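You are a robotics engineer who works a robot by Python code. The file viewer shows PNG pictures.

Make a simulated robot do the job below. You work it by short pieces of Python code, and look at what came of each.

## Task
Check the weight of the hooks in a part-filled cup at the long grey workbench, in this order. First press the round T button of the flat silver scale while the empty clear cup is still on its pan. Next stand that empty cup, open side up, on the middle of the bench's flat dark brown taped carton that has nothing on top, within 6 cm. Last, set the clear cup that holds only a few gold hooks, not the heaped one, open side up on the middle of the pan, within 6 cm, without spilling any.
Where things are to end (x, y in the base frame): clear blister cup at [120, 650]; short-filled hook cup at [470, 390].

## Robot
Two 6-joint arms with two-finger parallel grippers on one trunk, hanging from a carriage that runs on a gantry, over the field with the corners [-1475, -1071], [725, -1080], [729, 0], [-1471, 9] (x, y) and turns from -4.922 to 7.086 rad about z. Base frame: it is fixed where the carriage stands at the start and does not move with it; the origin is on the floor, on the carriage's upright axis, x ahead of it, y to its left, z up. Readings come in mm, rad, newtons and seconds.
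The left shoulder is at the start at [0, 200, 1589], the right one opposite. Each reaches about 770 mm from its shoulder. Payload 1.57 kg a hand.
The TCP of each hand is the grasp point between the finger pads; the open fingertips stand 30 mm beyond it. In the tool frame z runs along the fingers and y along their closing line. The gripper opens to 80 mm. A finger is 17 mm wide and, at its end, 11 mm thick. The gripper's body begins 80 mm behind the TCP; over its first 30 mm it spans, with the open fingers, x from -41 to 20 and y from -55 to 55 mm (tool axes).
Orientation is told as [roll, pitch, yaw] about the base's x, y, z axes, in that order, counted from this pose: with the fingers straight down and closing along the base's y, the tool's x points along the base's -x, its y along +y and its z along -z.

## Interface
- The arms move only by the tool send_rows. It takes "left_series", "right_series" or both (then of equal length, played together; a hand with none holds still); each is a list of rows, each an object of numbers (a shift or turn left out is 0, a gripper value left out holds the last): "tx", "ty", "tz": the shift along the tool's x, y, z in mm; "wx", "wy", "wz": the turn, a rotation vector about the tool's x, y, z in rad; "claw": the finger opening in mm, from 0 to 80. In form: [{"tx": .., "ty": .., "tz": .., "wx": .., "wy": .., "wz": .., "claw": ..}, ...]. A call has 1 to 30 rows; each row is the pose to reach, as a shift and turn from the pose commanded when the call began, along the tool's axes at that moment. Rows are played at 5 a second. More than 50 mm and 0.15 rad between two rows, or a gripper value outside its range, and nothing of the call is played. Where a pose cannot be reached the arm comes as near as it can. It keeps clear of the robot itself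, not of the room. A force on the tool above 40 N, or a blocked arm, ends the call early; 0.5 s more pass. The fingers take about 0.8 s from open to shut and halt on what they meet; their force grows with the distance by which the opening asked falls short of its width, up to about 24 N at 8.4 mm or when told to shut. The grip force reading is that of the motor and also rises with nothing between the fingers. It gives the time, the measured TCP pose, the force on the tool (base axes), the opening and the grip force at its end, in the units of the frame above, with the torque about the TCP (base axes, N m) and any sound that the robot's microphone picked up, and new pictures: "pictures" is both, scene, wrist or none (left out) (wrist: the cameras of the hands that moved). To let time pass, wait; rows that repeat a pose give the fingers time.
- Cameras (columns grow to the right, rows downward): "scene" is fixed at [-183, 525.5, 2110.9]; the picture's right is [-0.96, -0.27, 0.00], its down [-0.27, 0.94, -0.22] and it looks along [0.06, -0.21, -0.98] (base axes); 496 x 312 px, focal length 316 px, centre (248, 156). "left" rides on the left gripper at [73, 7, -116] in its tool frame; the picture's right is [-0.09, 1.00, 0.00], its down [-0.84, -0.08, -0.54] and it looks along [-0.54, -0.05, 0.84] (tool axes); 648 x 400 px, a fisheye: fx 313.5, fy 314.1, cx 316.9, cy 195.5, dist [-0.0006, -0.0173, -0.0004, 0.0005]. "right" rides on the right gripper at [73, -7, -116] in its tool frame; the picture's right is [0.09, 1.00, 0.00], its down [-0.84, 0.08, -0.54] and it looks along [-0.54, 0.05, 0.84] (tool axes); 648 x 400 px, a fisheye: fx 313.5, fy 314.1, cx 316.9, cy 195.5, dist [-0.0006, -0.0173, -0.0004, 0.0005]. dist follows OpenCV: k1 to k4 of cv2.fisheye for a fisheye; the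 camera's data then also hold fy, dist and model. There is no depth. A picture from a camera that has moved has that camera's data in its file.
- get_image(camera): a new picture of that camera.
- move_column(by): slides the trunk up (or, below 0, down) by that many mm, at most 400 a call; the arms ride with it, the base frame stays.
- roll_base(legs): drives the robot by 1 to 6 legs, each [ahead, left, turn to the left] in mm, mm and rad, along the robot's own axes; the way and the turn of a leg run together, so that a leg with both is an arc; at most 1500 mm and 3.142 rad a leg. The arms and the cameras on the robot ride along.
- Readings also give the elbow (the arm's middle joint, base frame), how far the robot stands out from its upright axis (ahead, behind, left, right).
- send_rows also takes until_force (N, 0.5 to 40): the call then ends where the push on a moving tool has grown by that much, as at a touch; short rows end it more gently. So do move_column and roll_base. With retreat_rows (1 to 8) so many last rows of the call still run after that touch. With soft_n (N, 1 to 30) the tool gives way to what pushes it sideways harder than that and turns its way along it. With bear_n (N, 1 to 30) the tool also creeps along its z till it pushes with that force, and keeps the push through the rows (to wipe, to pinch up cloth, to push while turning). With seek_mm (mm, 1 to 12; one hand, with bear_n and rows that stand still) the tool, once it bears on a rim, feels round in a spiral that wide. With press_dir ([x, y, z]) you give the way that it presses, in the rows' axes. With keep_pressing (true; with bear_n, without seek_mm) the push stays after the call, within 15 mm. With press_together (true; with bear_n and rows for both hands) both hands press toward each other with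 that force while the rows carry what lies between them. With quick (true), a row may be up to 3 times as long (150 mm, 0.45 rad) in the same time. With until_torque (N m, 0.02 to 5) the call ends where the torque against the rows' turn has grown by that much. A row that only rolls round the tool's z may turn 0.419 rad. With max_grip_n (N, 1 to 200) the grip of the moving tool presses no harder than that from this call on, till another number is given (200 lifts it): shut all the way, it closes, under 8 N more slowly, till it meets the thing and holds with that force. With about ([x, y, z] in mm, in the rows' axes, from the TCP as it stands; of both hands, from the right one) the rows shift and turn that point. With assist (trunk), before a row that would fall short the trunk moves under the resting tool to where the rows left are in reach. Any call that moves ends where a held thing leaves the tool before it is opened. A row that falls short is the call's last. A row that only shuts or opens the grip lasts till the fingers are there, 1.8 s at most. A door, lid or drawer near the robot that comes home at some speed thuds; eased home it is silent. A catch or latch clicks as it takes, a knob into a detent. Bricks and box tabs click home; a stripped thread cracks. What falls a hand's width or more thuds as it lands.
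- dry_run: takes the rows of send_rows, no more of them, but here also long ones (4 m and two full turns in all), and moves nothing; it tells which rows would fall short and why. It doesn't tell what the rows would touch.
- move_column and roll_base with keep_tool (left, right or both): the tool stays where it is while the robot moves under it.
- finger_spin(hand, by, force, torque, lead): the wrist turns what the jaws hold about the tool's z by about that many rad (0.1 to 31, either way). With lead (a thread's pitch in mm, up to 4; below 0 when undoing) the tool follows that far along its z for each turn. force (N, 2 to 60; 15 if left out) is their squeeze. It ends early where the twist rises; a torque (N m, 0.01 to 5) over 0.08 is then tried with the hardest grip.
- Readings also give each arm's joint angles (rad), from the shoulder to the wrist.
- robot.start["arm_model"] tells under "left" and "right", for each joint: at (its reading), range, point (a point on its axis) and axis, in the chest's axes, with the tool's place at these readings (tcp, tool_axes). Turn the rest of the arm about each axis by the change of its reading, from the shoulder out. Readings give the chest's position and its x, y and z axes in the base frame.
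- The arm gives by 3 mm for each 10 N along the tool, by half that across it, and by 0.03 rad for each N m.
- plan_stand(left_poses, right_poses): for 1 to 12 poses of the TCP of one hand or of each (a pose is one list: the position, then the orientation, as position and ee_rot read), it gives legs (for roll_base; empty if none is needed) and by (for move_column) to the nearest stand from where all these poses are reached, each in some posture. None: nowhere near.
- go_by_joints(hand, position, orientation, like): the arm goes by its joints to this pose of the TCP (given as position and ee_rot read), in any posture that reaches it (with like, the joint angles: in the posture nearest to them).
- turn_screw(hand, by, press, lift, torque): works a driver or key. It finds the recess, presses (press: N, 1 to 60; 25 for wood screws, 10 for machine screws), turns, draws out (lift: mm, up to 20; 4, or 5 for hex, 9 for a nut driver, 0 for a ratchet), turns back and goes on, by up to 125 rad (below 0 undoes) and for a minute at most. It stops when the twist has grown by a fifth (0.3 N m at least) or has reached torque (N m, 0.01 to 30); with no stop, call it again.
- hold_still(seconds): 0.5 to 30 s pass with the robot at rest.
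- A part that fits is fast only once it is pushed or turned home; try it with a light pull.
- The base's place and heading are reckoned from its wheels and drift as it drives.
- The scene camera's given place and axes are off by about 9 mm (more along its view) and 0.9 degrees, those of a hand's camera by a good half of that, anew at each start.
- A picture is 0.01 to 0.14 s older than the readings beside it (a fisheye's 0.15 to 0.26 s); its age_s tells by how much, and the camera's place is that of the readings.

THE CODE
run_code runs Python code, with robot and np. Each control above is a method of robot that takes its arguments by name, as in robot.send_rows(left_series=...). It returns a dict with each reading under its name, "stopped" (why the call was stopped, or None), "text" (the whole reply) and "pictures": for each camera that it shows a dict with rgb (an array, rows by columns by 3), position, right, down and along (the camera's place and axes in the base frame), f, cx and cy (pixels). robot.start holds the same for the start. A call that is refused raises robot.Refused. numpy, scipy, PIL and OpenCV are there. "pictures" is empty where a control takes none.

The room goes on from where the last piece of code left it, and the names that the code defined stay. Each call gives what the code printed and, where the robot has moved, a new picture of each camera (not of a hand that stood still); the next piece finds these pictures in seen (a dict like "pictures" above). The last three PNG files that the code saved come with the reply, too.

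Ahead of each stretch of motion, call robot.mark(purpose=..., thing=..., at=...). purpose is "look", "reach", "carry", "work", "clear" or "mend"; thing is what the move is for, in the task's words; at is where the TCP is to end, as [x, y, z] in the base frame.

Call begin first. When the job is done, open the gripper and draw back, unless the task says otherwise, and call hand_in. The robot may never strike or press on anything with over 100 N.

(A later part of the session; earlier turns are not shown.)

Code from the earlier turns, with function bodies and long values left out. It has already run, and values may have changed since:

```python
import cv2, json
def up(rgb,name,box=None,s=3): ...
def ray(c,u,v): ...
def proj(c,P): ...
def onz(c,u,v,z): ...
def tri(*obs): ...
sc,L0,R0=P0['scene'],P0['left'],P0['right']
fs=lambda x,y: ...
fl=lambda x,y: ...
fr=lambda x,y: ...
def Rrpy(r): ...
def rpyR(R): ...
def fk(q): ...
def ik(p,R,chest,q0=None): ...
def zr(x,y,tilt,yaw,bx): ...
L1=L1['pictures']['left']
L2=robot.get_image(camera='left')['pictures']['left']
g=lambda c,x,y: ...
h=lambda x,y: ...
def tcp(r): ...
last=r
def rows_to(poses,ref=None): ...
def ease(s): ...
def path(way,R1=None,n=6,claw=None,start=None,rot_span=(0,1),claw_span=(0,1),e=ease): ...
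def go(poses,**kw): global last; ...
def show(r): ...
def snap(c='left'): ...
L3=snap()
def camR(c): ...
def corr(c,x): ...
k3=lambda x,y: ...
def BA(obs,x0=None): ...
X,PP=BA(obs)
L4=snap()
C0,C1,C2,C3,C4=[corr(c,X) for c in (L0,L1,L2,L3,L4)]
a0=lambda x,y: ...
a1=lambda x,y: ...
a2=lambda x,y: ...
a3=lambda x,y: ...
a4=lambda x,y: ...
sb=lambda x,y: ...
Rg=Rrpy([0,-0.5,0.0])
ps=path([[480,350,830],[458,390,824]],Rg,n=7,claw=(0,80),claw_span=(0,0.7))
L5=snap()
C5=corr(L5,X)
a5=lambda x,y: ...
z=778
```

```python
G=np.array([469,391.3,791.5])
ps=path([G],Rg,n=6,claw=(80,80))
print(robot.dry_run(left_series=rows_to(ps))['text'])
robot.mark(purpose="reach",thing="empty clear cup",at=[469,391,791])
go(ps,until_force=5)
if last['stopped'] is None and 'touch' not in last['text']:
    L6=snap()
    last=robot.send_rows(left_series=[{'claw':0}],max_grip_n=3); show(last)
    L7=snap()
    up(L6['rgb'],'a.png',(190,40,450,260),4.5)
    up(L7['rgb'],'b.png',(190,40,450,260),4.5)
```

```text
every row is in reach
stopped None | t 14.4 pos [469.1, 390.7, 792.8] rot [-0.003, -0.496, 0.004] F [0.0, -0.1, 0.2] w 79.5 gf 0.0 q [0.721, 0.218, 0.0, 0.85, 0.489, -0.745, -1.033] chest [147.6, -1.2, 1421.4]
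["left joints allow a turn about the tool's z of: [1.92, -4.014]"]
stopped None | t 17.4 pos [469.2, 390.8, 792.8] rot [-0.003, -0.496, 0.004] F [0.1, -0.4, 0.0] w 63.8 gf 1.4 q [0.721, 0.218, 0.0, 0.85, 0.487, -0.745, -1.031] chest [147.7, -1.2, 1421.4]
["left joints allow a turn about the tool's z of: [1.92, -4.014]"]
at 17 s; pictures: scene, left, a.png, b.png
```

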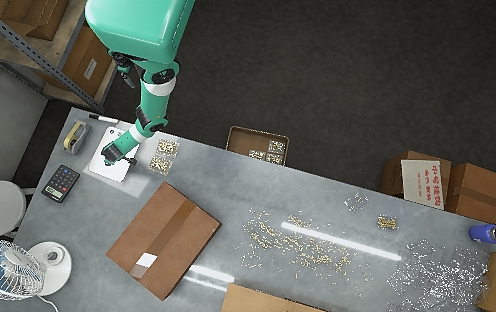

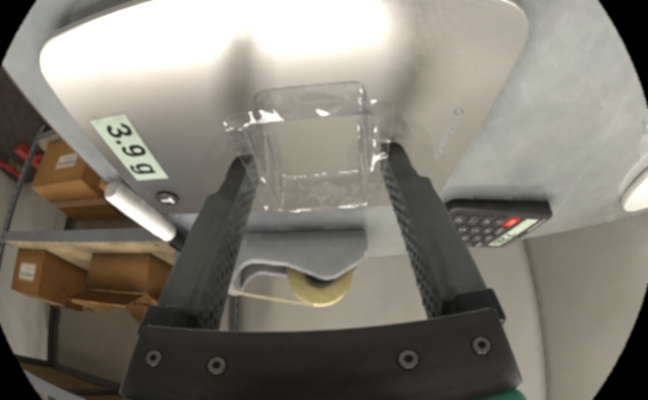

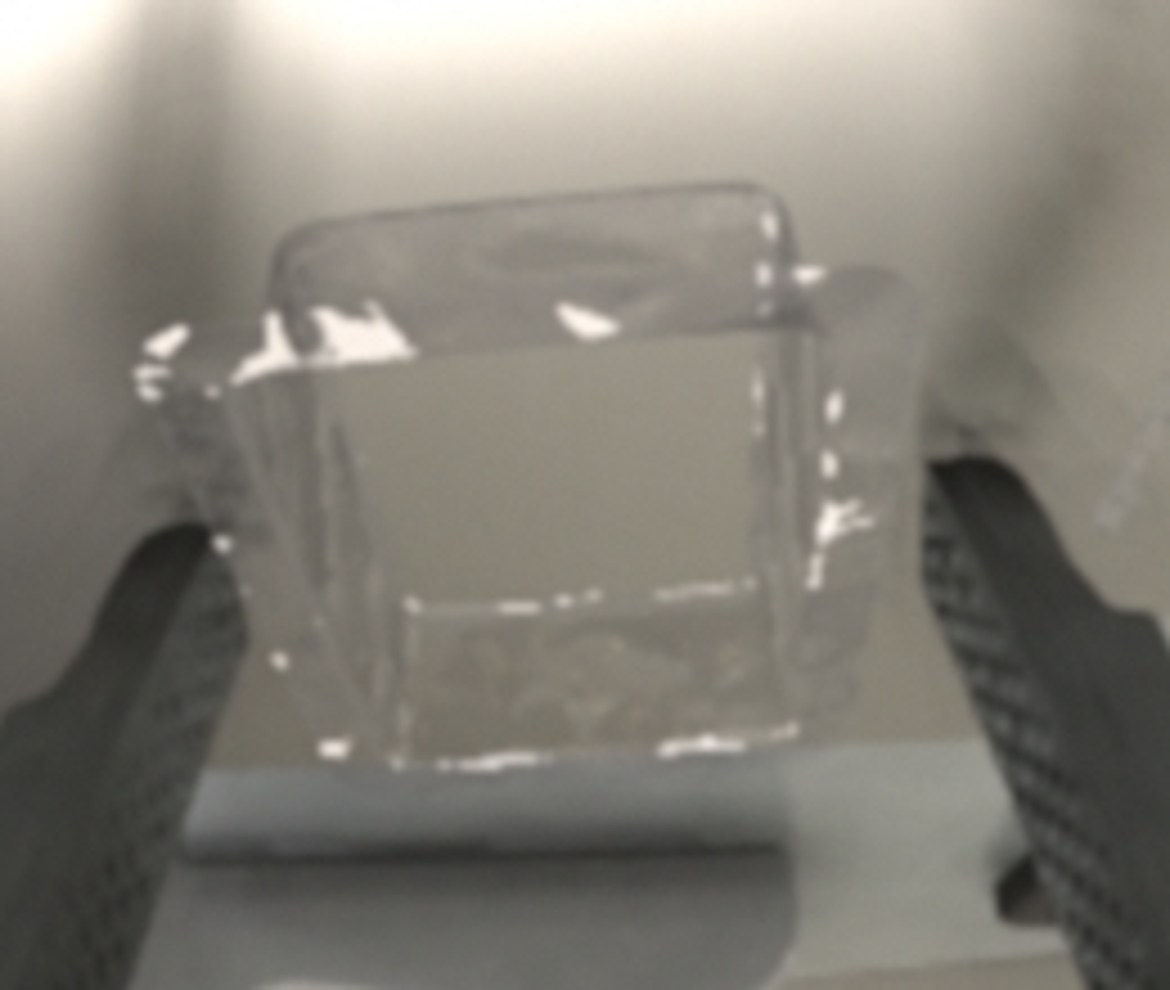

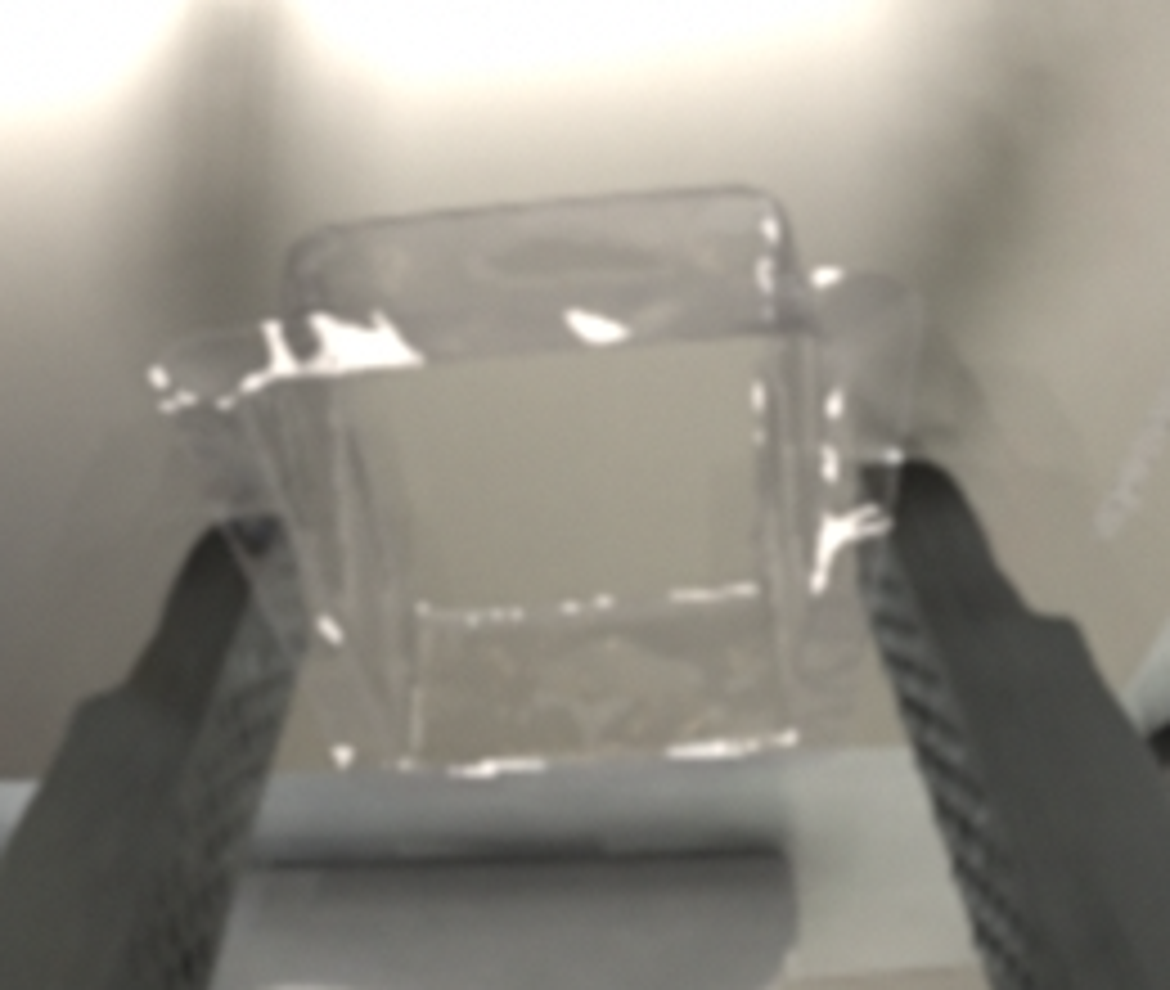

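```python
r7=last
robot.mark(purpose="carry",thing="empty clear cup",at=[120,644,885])
last=robot.move_column(by=75); show(last)
L8=snap(); r8=last
up(L8['rgb'],'a.png',(190,40,450,260),4.5)
```

```text
stopped None | t 19.0 pos [468.3, 391.0, 867.5] rot [-0.003, -0.496, 0.004] F [0.6, -0.1, -0.6] w 64.1 gf 2.1 q [0.721, 0.211, 0.0, 0.869, 0.482, -0.756, -1.025] chest [148.2, -1.4, 1494.8]
at 19 s; pictures: scene, right, left, a.png
```

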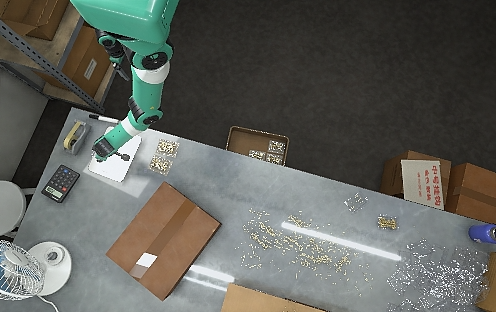

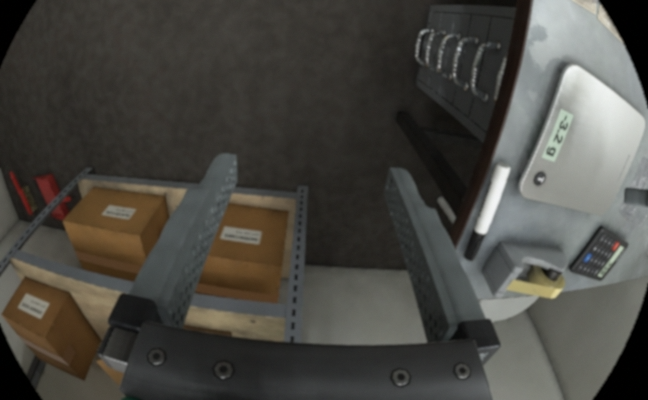

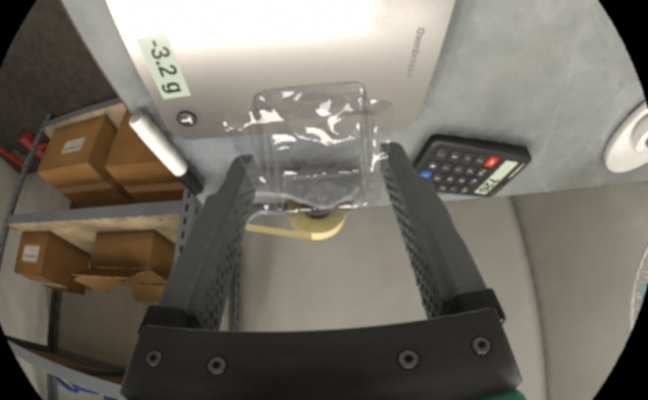

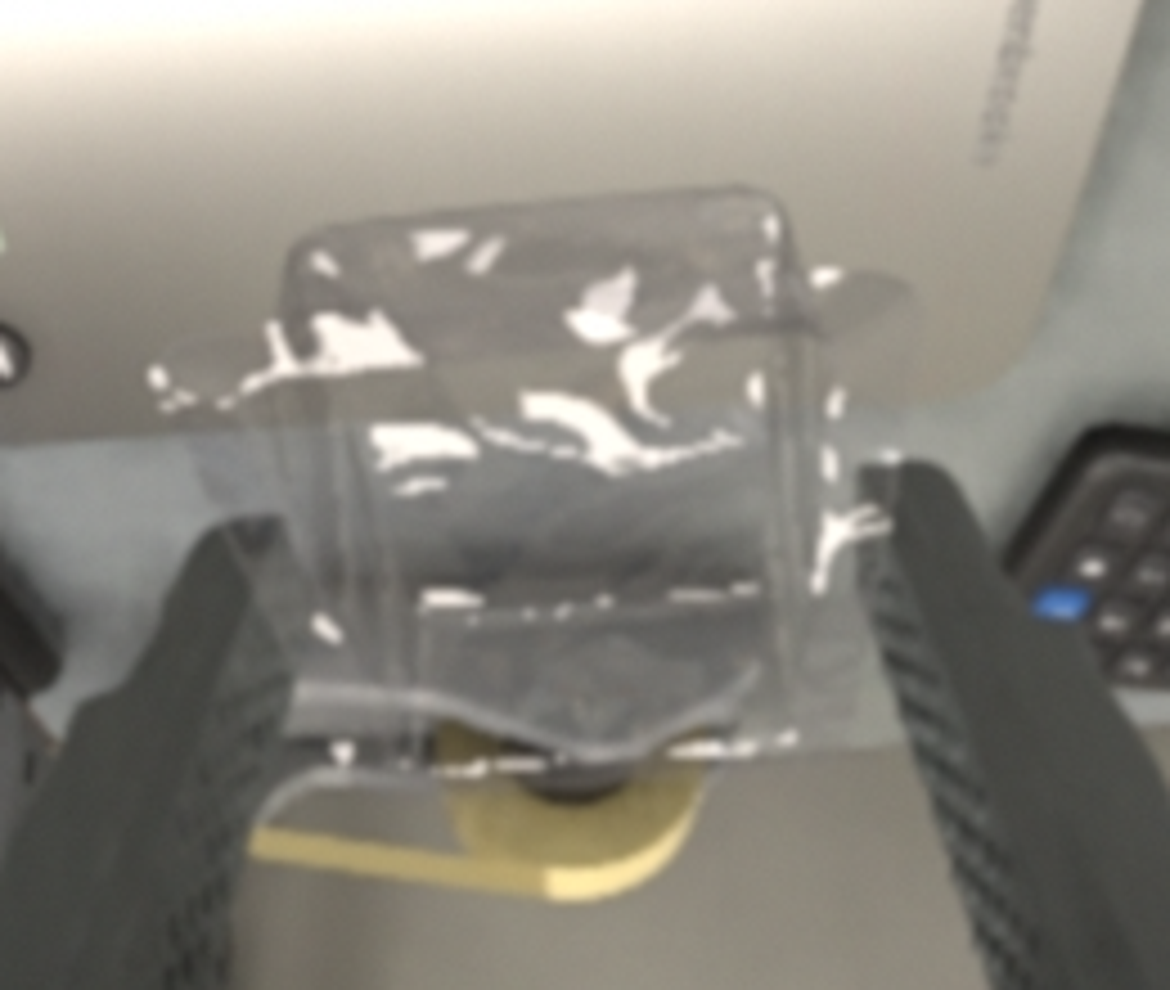

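```python
Rk=Rrpy([0,-0.5,1.6])
ps=path([[440,470,935],[330,645,945],[122,644,932]],Rk,n=19,rot_span=(0,0.95),e=lambda s:0.6*ease(s)+0.4*s)
cart=np.array([onz(*fs(*q),850)[:2] for q in ((578,634),(776,783),(571,1054),(371,888))],np.float32)
chest=np.array(last['chest position']); q=np.array(last['left_joint angles'])
for p,R,c in ps:
    q,e=ik(p,R,chest,q)
    print(p.round(),round(rpyR(R)[2],2),'dist to carton',round(-cv2.pointPolygonTest(cart,(float(p[0]),float(p[1])),True)),'cup foot z',round(p[2]-36.5),e,q)
print(robot.dry_run(left_series=rows_to(ps))['text'])
```

```text
[465. 400. 875.] 0.05 dist to carton 272 cup foot z 838 0.0 [ 0.76  0.19  0.    0.94  0.45 -0.79 -0.98]
[459. 413. 883.] 0.11 dist to carton 263 cup foot z 847 0.0 [ 0.78  0.17  0.    1.01  0.42 -0.83 -0.91]
[452. 429. 892.] 0.18 dist to carton 250 cup foot z 856 0.0 [ 0.82  0.16  0.    1.07  0.39 -0.86 -0.84]
[441. 448. 901.] 0.26 dist to carton 233 cup foot z 865 0.0 [ 0.86  0.15  0.    1.13  0.36 -0.89 -0.78]
[429. 469. 910.] 0.35 dist to carton 214 cup foot z 873 0.0 [ 0.92  0.14  0.    1.17  0.33 -0.91 -0.71]
[413. 491. 917.] 0.45 dist to carton 191 cup foot z 880 0.0 [ 0.97  0.14  0.    1.2   0.3  -0.93 -0.65]
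[395. 514. 923.] 0.56 dist to carton 166 cup foot z 886 0.0 [ 1.03  0.15  0.    1.22  0.27 -0.94 -0.58]
[374. 536. 928.] 0.67 dist to carton 138 cup foot z 891 0.0 [ 1.09  0.16  0.    1.23  0.24 -0.94 -0.52]
[351. 558. 932.] 0.79 dist to carton 109 cup foot z 895 0.0 [ 1.15  0.17  0.    1.23  0.21 -0.94 -0.45]
[326. 578. 934.] 0.9 dist to carton 79 cup foot z 898 0.0 [ 1.21  0.19  0.    1.22  0.18 -0.94 -0.38]
[300. 595. 936.] 1.01 dist to carton 48 cup foot z 899 0.0 [ 1.27  0.2   0.    1.2   0.15 -0.93 -0.32]
[272. 610. 937.] 1.13 dist to carton 17 cup foot z 900 0.0 [ 1.33  0.22  0.    1.19  0.12 -0.92 -0.25]
[245. 622. 937.] 1.23 dist to carton -13 cup foot z 900 0.0 [ 1.38  0.23  0.    1.17  0.09 -0.91 -0.19]
[218. 631. 936.] 1.33 dist to carton -41 cup foot z 900 0.0 [ 1.43  0.24  0.    1.15  0.06 -0.89 -0.13]
[193. 637. 936.] 1.43 dist to carton -67 cup foot z 899 0.0 [ 1.48  0.26  0.    1.13  0.03 -0.88 -0.07]
[170. 641. 935.] 1.51 dist to carton -89 cup foot z 898 0.0 [ 1.52  0.27  0.    1.11  0.01 -0.87 -0.02]
[150. 643. 934.] 1.58 dist to carton -109 cup foot z 897 0.0 [ 1.56  0.27  0.    1.09 -0.01 -0.86  0.03]
[134. 644. 933.] 1.6 dist to carton -124 cup foot z 896 0.0 [ 1.6   0.28  0.    1.08  0.   -0.86 -0.  ]
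[122. 644. 932.] 1.6 dist to carton -135 cup foot z 896 0.0 [ 1.64  0.28  0.    1.07  0.02 -0.85 -0.05]
every row is in reach
at 19 s; pictures: scene
```

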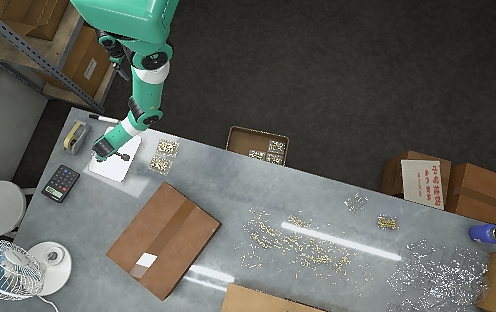

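```python
ps=path([[445,470,930],[351,558,932]],Rrpy([0,-0.5,0.82]),n=9,e=lambda s:0.7*ease(s)+0.3*s)
robot.mark(purpose="carry",thing="empty clear cup",at=[122,644,885])
go(ps)
L9=snap(); r9=last
up(L9['rgb'],'a.png',None,2.5)
```

```text
stopped None | t 21.3 pos [351.5, 557.1, 933.0] rot [0.0, -0.509, 0.82] F [0.4, -0.2, 0.0] w 64.1 gf 1.4 q [1.124, 0.157, 0.0, 1.258, 0.185, -0.935, -0.384] chest [148.2, -1.4, 1494.8]
["left joints allow a turn about the tool's z of: [2.618, -3.316]"]
at 21 s; pictures: scene, left, a.png
```

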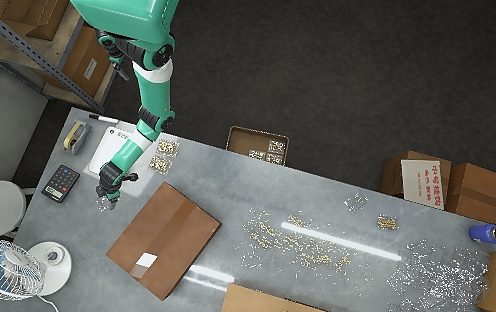

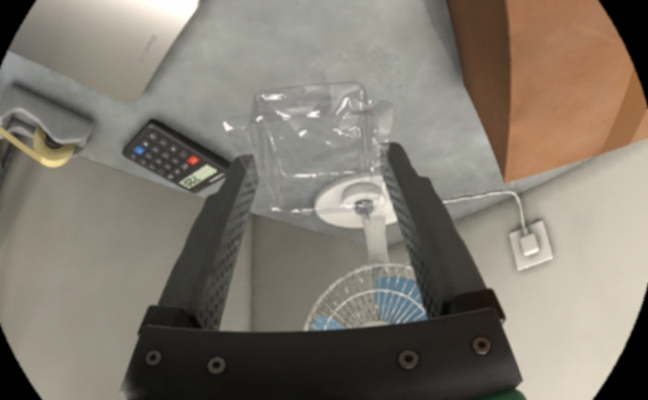

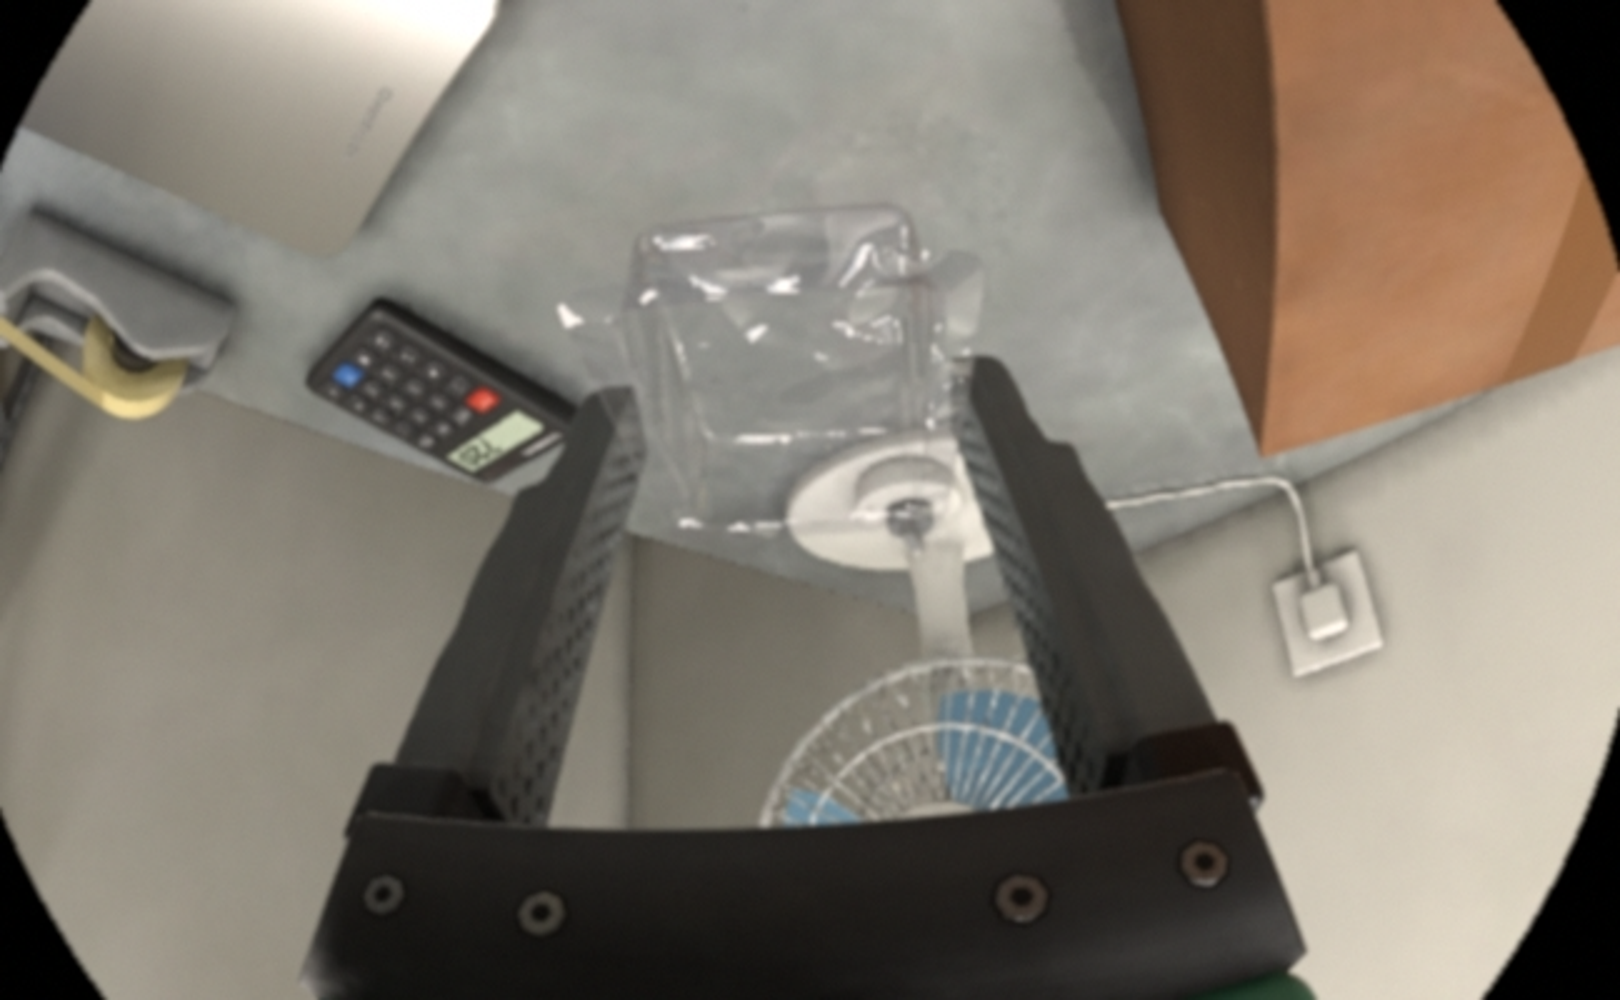

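```python
C9=corr(L9,X); a9=lambda x,y:(C9,x/2.5-.5,y/2.5-.5)
print('top corner',tri(a9(1262,458),sb(81,677)))
print('red',tri(a9(483,400),(C3,592.5,183.5),(C0,*g(L0,921,638)[1:])),'blue',tri(a9(347,376),(C3,535,199),(C0,*g(L0,750,677)[1:])))
for zb in (732,740):
    B=onz(*a9(1162,213),zb)
    zs=np.arange(780,900,1); d=[np.linalg.norm(onz(*a9(1262,458),z)[:2]-B[:2]) for z in zs]; print('foot',B,'top',zs[np.argmin(d)],min(d))
```

```text
top corner (array([307.9, 767.4, 870.9]), [0.5, 0.5])
red (array([622.7, 587.7, 754.3]), [2.5, 0.8, 1.8]) blue (array([654.6, 512.7, 749.9]), [2.7, 1.5, 1.8])
foot [307.96 771.75 732.  ] top 869 0.5018211923053082
foot [306.77 762.75 740.  ] top 873 0.8159555709808932
at 21 s; pictures: none, as the robot has not moved
```

```python
ps=path([[260,635,940],[125,644,940],[120,644,920]],Rrpy([-0.003,-0.496,1.6]),n=11,rot_span=(0,0.92),e=lambda s:0.7*ease(s)+0.3*s)
print(robot.dry_run(left_series=rows_to(ps))['text'])
robot.mark(purpose="carry",thing="empty clear cup",at=[120,644,906])
go(ps)
L10=snap(); r10=last
up(L10['rgb'],'a.png',None,2.5)
```

```text
every row is in reach
stopped None | t 24.0 pos [118.7, 641.6, 918.9] rot [0.002, -0.488, 1.596] F [-0.2, -0.1, 0.3] w 64.1 gf 1.8 q [1.637, 0.304, 0.0, 0.983, 0.028, -0.798, -0.061] chest [148.2, -1.4, 1494.8]
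["left joints allow a turn about the tool's z of: [2.967, -2.967]"]
at 24 s; pictures: scene, left, a.png
```

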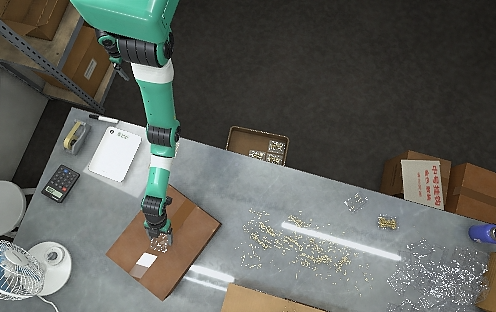

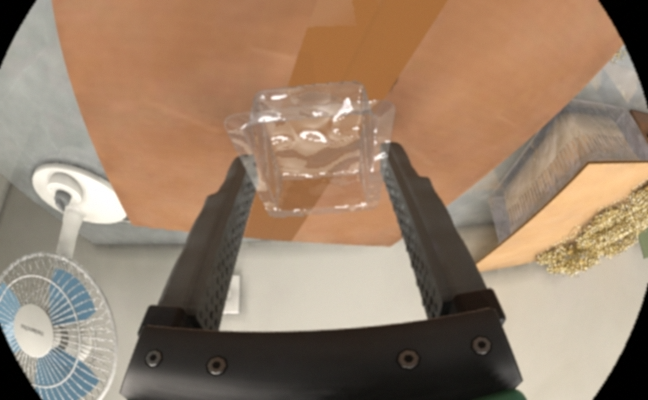

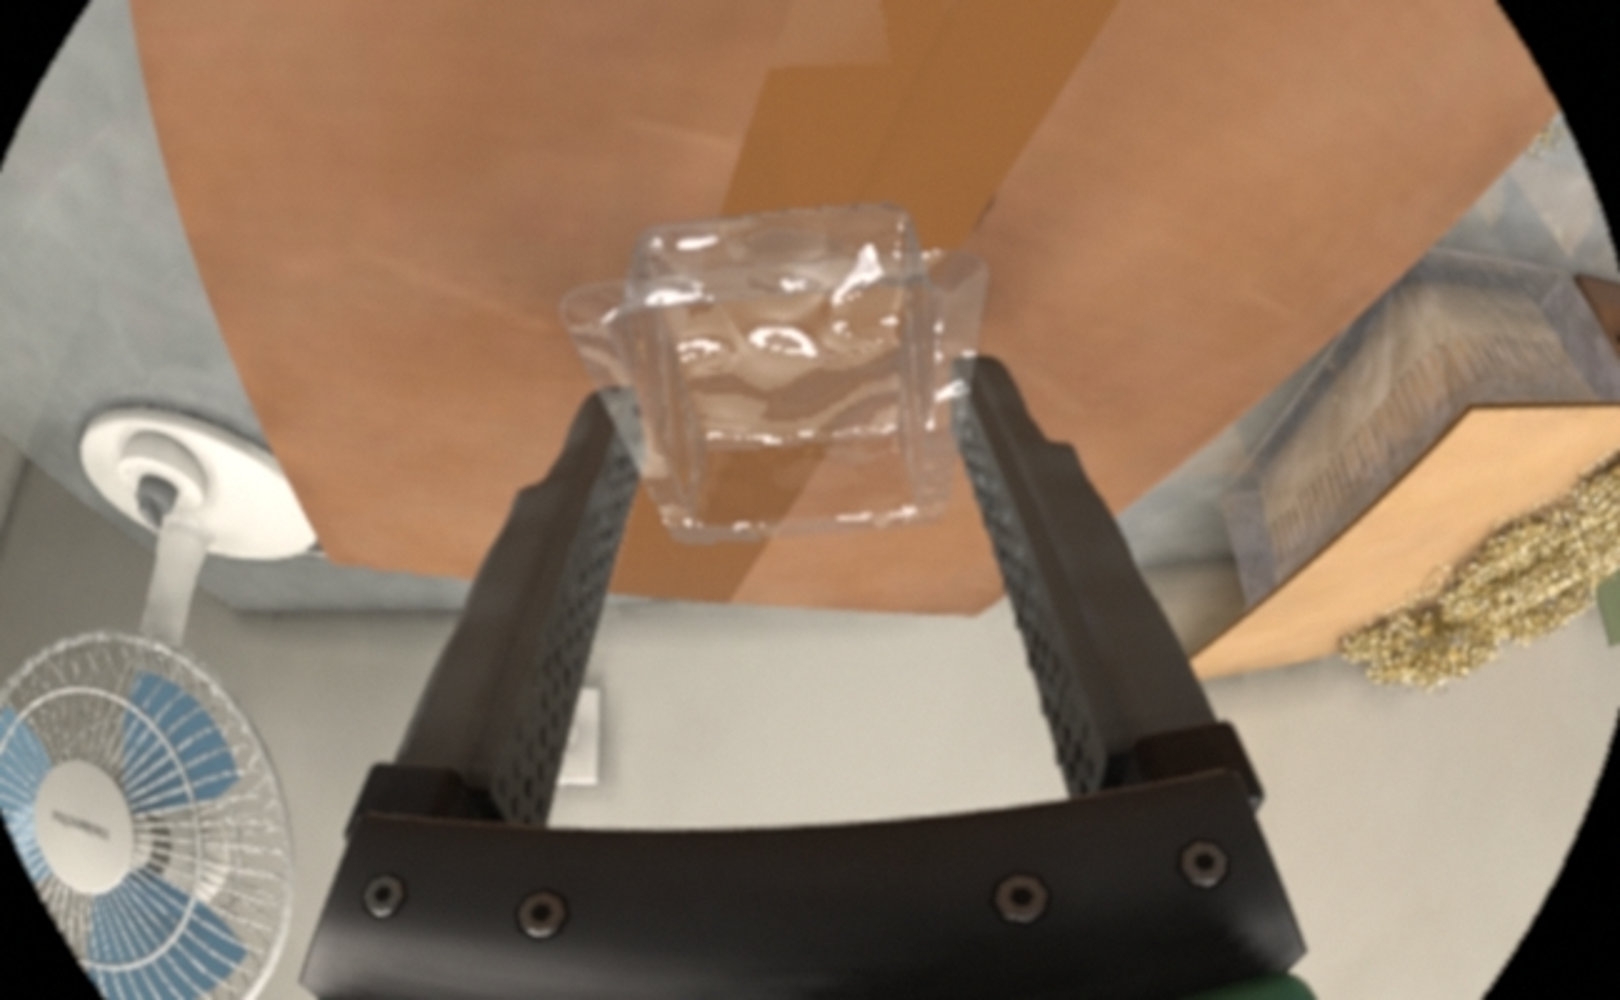

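```python
C10=corr(L10,X); a10=lambda x,y:(C10,x/2.5-.5,y/2.5-.5)
print('corner d',tri(a9(1262,458),a10(331,564)),tri(a9(1262,458),a10(331,564),sb(81,677)))
print('corner c',tri(a10(977,616),sb(540,1053)))
print('tape end',tri(a9(1574,358),a10(731,598)))
cs=[onz(*sb(*q),870) for q in ((557,88),(1003,425),(540,1053),(81,677))]; print(cs,np.mean(cs,0))
print('side edge in 9',[onz(*a9(*q),870) for q in ((1267,0),(1277,200),(1262,458))])
print('side edge in 10',[onz(*a10(*q),870) for q in ((131,0),(205,290),(331,564))])
print('other edge',[onz(*a10(*q),870) for q in ((1560,112),(1120,515),(977,616))])
```

```text
corner d (array([308.1, 772.8, 869.9]), [1.5, 1.5]) (array([307. , 768.2, 871.8]), [1.5, 2.5, 1.5])
corner c (array([ 44. , 862.2, 873.6]), [2.4, 2.4])
tape end (array([149.5, 822. , 870.6]), [1.1, 1.1])
[array([185.25, 442.63, 870.  ]), array([-74.4 , 538.49, 870.  ]), array([ 47.01, 864.08, 870.  ]), array([308.83, 767.61, 870.  ])] [116.67 653.2  870.  ]
side edge in 9 [array([241.02, 578.16, 870.  ]), array([260.57, 632.67, 870.  ]), array([307.6 , 768.92, 870.  ])]
side edge in 10 [array([227.28, 547.37, 870.  ]), array([254.78, 622.1 , 870.  ]), array([310.34, 776.22, 870.  ])]
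other edge [array([-66.86, 575.32, 870.  ]), array([  2.15, 771.16, 870.  ]), array([ 39.79, 870.57, 870.  ])]
at 24 s; pictures: none, as the robot has not moved
```

```python
ps=path([[120,644,906.5]],Rrpy([-0.002,-0.496,1.598]),n=5,e=lambda s:np.sin(s*np.pi/2))
robot.mark(purpose="carry",thing="empty clear cup",at=[120,644,906])
go(ps,until_force=2)
L11=snap(); r11=last
up(L11['rgb'],'a.png',(190,40,450,260),4.5)
up(L10['rgb'],'b.png',(190,40,450,260),4.5)
```

```text
stopped stopped in row 5 (left hand): the force on the tool changed by as much as was asked; the commanded pose now lies on the row's line, as far along as the tool got | t 25.6 pos [119.6, 645.4, 908.6] rot [-0.004, -0.5, 1.599] F [1.0, 0.2, 1.1] w 64.1 gf 2.1 q [1.635, 0.335, 0.0, 0.881, 0.038, -0.717, -0.068] chest [148.2, -1.4, 1494.8]
["left joints allow a turn about the tool's z of: [2.967, -2.967]", "stopped in row 5 (left hand): the force on the tool changed by as much as was asked; the commanded pose now lies on the row's line, as far along as the tool got"]
at 26 s; pictures: scene, left, a.png, b.png
```

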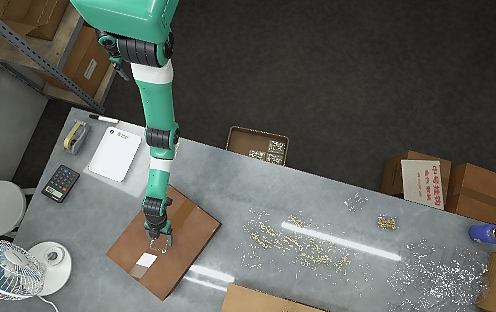

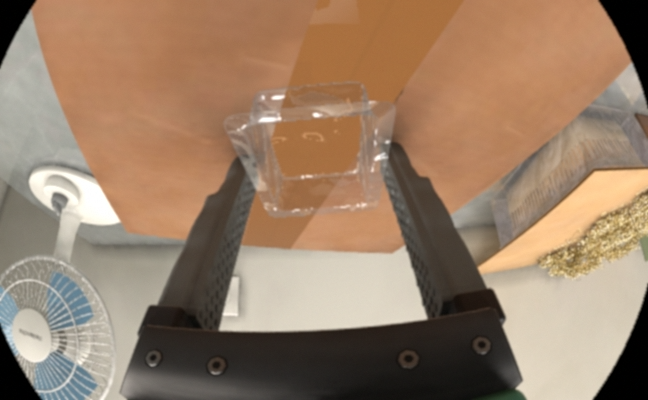

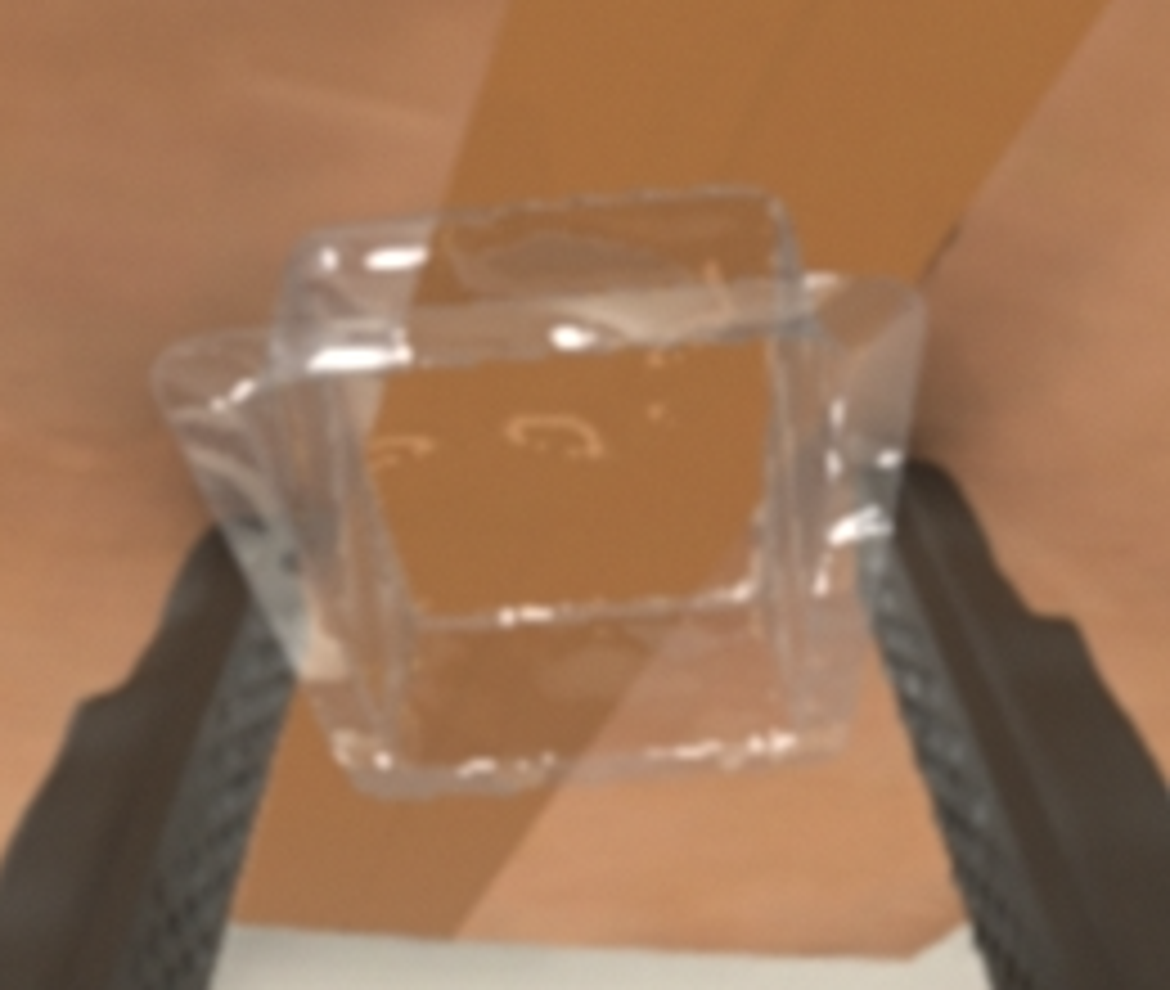

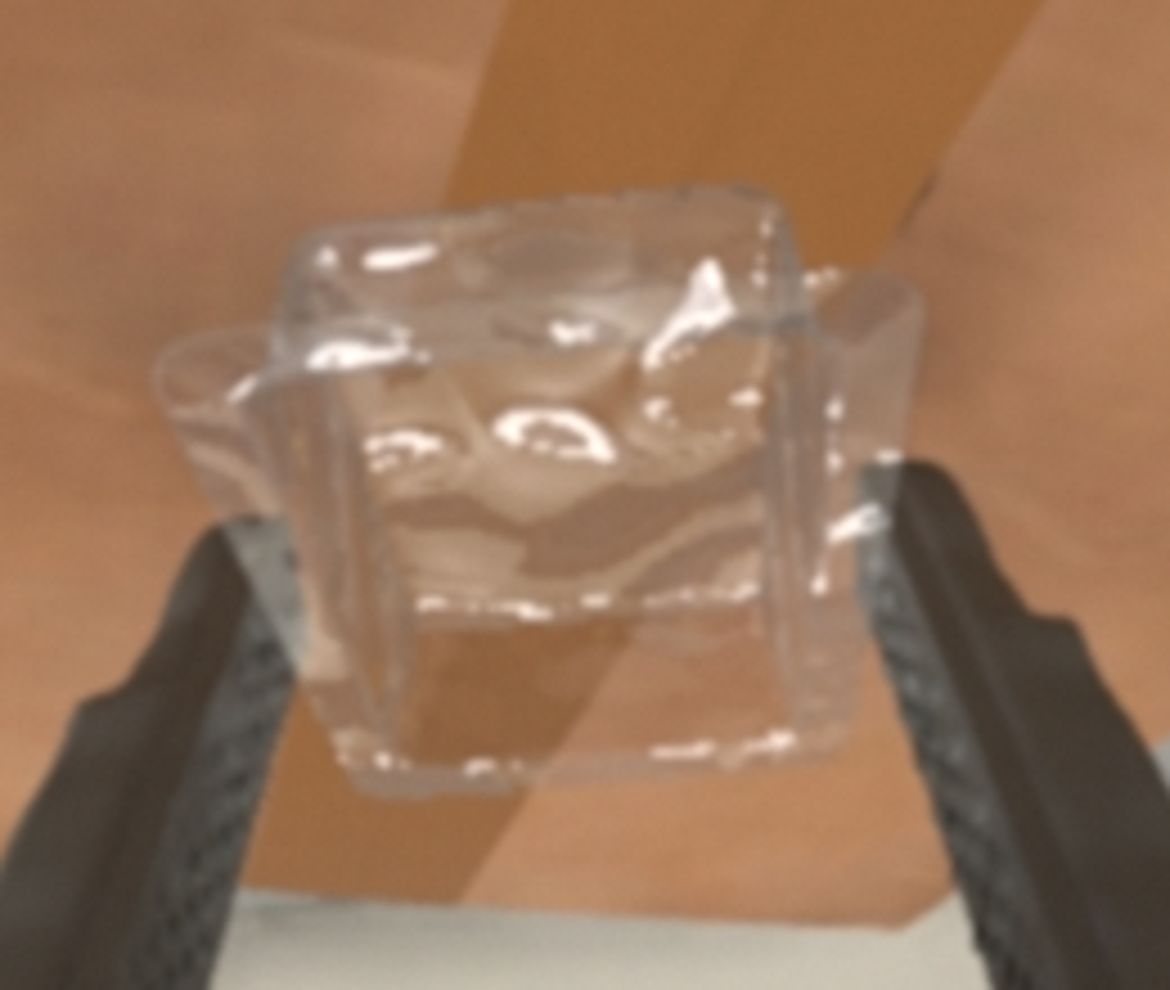

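```python
robot.mark(purpose="clear",thing="empty clear cup",at=[290,505,932])
last=robot.send_rows(left_series=[{'claw':80}]); show(last)
p,R=tcp(last)
ps=[(p+[0,-1,6],R,80),(p+[0,-4,18],R,80),(p+[0,-10,30],R,80)]
ps+=path([[125,590,945],[220,540,938],[290,505,932]],Rrpy([0,-0.5,0.91]),n=9,start=(ps[-1][0],R),claw=(80,80),rot_span=(0.12,1),e=lambda s:0.6*ease(s)+0.4*s)
d=robot.dry_run(left_series=rows_to(ps))['text']; print(d)
if last['left_gripper_width']>78 and d.startswith('every'):
    go(ps)
    L12=snap(); s12=snap('scene')
    up(s12['rgb'],'a.png',(95,170,245,310),7)
```

```text
stopped None | t 26.2 pos [119.6, 645.2, 908.5] rot [-0.004, -0.5, 1.599] F [-0.6, 0.3, 0.7] w 79.9 gf 0.0 q [1.635, 0.335, 0.0, 0.881, 0.038, -0.716, -0.068] chest [148.2, -1.4, 1494.8]
["left joints allow a turn about the tool's z of: [2.967, -2.967]"]
left hand would fall short: row 7, 8, 9, 10 (row 7: joint 5 at its end (1 is at the shoulder); short by 10.0 mm and 0.035 rad; the last pose is in reach with the trunk moved by 50.0 mm; with assist the robot looks for a place from which the rows are in reach)
at 26 s; pictures: scene, left
```

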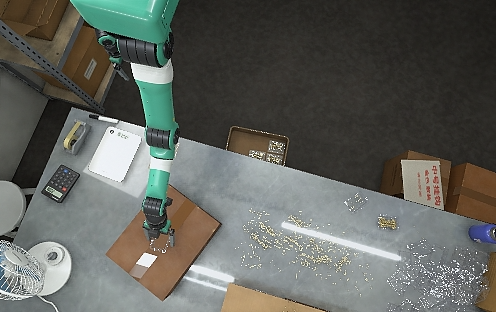

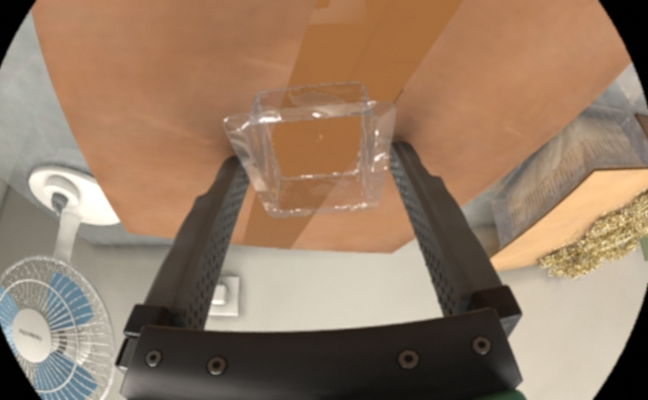

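```python
p,R=tcp(last)
ps=[(p+[0,-1,6],R,80),(p+[0,-3,17],R,80),(p+[0,-7,27],R,80)]
ps+=path([[135,615,942],[245,592,936],[318,535,929]],Rrpy([0,-0.5,0.91]),n=9,start=(ps[-1][0],R),claw=(80,80),rot_span=(0.08,1),e=lambda s:0.6*ease(s)+0.4*s)
for pp,RR,c in ps: print(pp.round(),round(rpyR(RR)[2],2))
d=robot.dry_run(left_series=rows_to(ps))['text']; print(d)
if d.startswith('every'):
    robot.mark(purpose="clear",thing="empty clear cup",at=[318,535,929])
    go(ps)
    L12=snap(); s12=snap('scene')
    up(s12['rgb'],'a.png',(95,170,245,310),7)
```

```text
[120. 644. 914.] 1.6
[120. 642. 926.] 1.6
[120. 638. 936.] 1.6
[131. 629. 937.] 1.6
[150. 619. 938.] 1.54
[176. 608. 938.] 1.44
[205. 596. 937.] 1.34
[235. 583. 935.] 1.23
[263. 569. 934.] 1.13
[287. 556. 932.] 1.03
[306. 544. 930.] 0.96
[318. 535. 929.] 0.91
every row is in reach
stopped None | t 29.1 pos [319.0, 535.0, 928.0] rot [-0.002, -0.503, 0.915] F [0.0, -0.1, 0.0] w 79.9 gf 0.0 q [1.164, 0.038, 0.0, 1.384, 0.15, -0.939, -0.314] chest [148.2, -1.4, 1494.8]
["left joints allow a turn about the tool's z of: [2.618, -3.316]"]
at 29 s; pictures: scene, left, a.png
```

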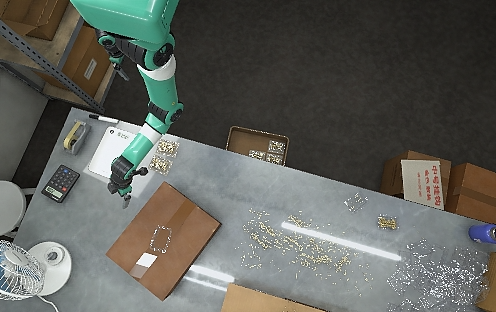

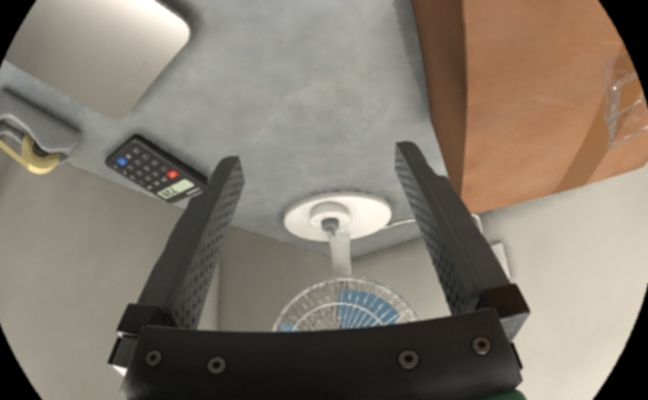

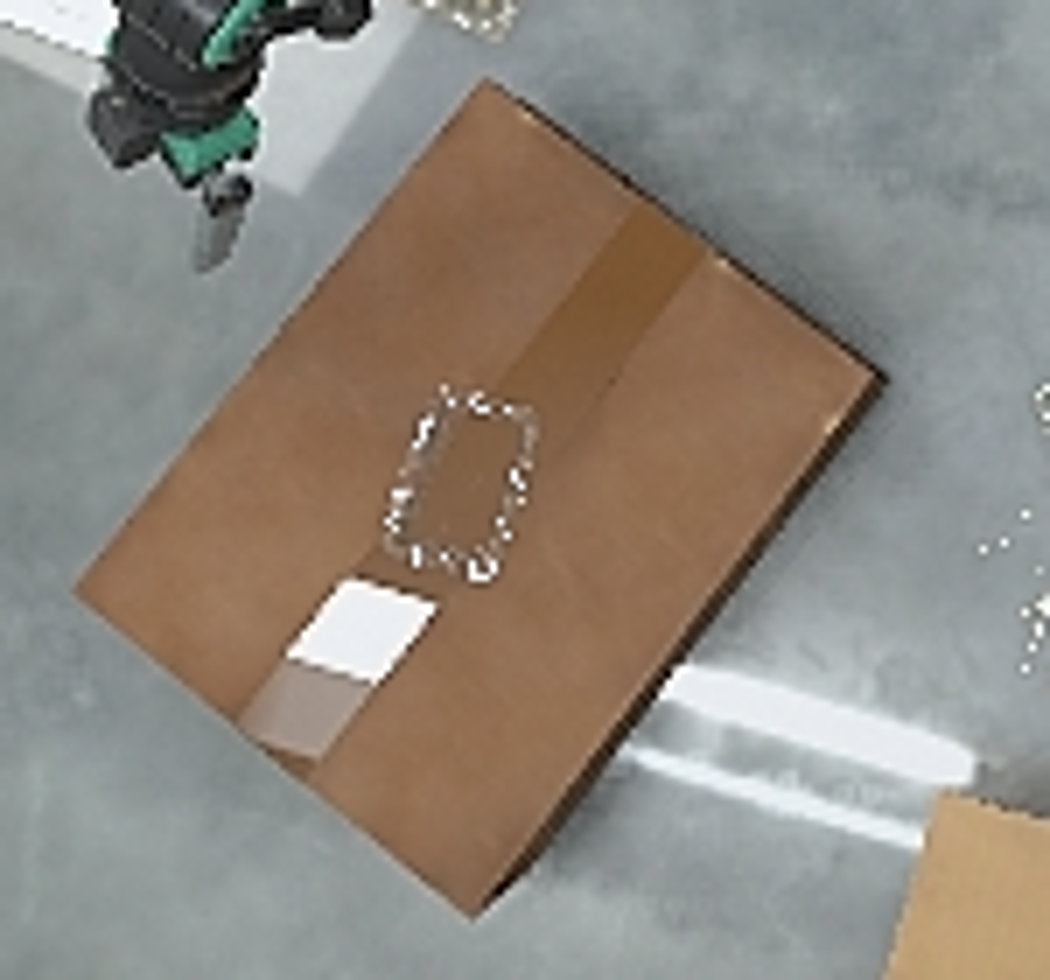

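```python
robot.mark(purpose="reach",thing="clear cup with a few gold hooks",at=[-599,291,772])
last=robot.roll_base(legs=[[-931,-253,0]]); show(last); print(last['robot x, y, heading'])
L13=snap(); r13=last
up(L13['rgb'],'a.png',None,2.5)
```

```text
stopped None | t 34.2 pos [-614.2, 263.2, 928.5] rot [-0.002, -0.502, 0.938] F [0.4, -0.3, -0.4] w 79.9 gf 0.0 q [1.166, 0.038, 0.0, 1.384, 0.154, -0.939, -0.318] chest [-772.8, -276.1, 1493.5]
[-772.7, -275.5, 0.03]
at 34 s; pictures: scene, right, left, a.png
```

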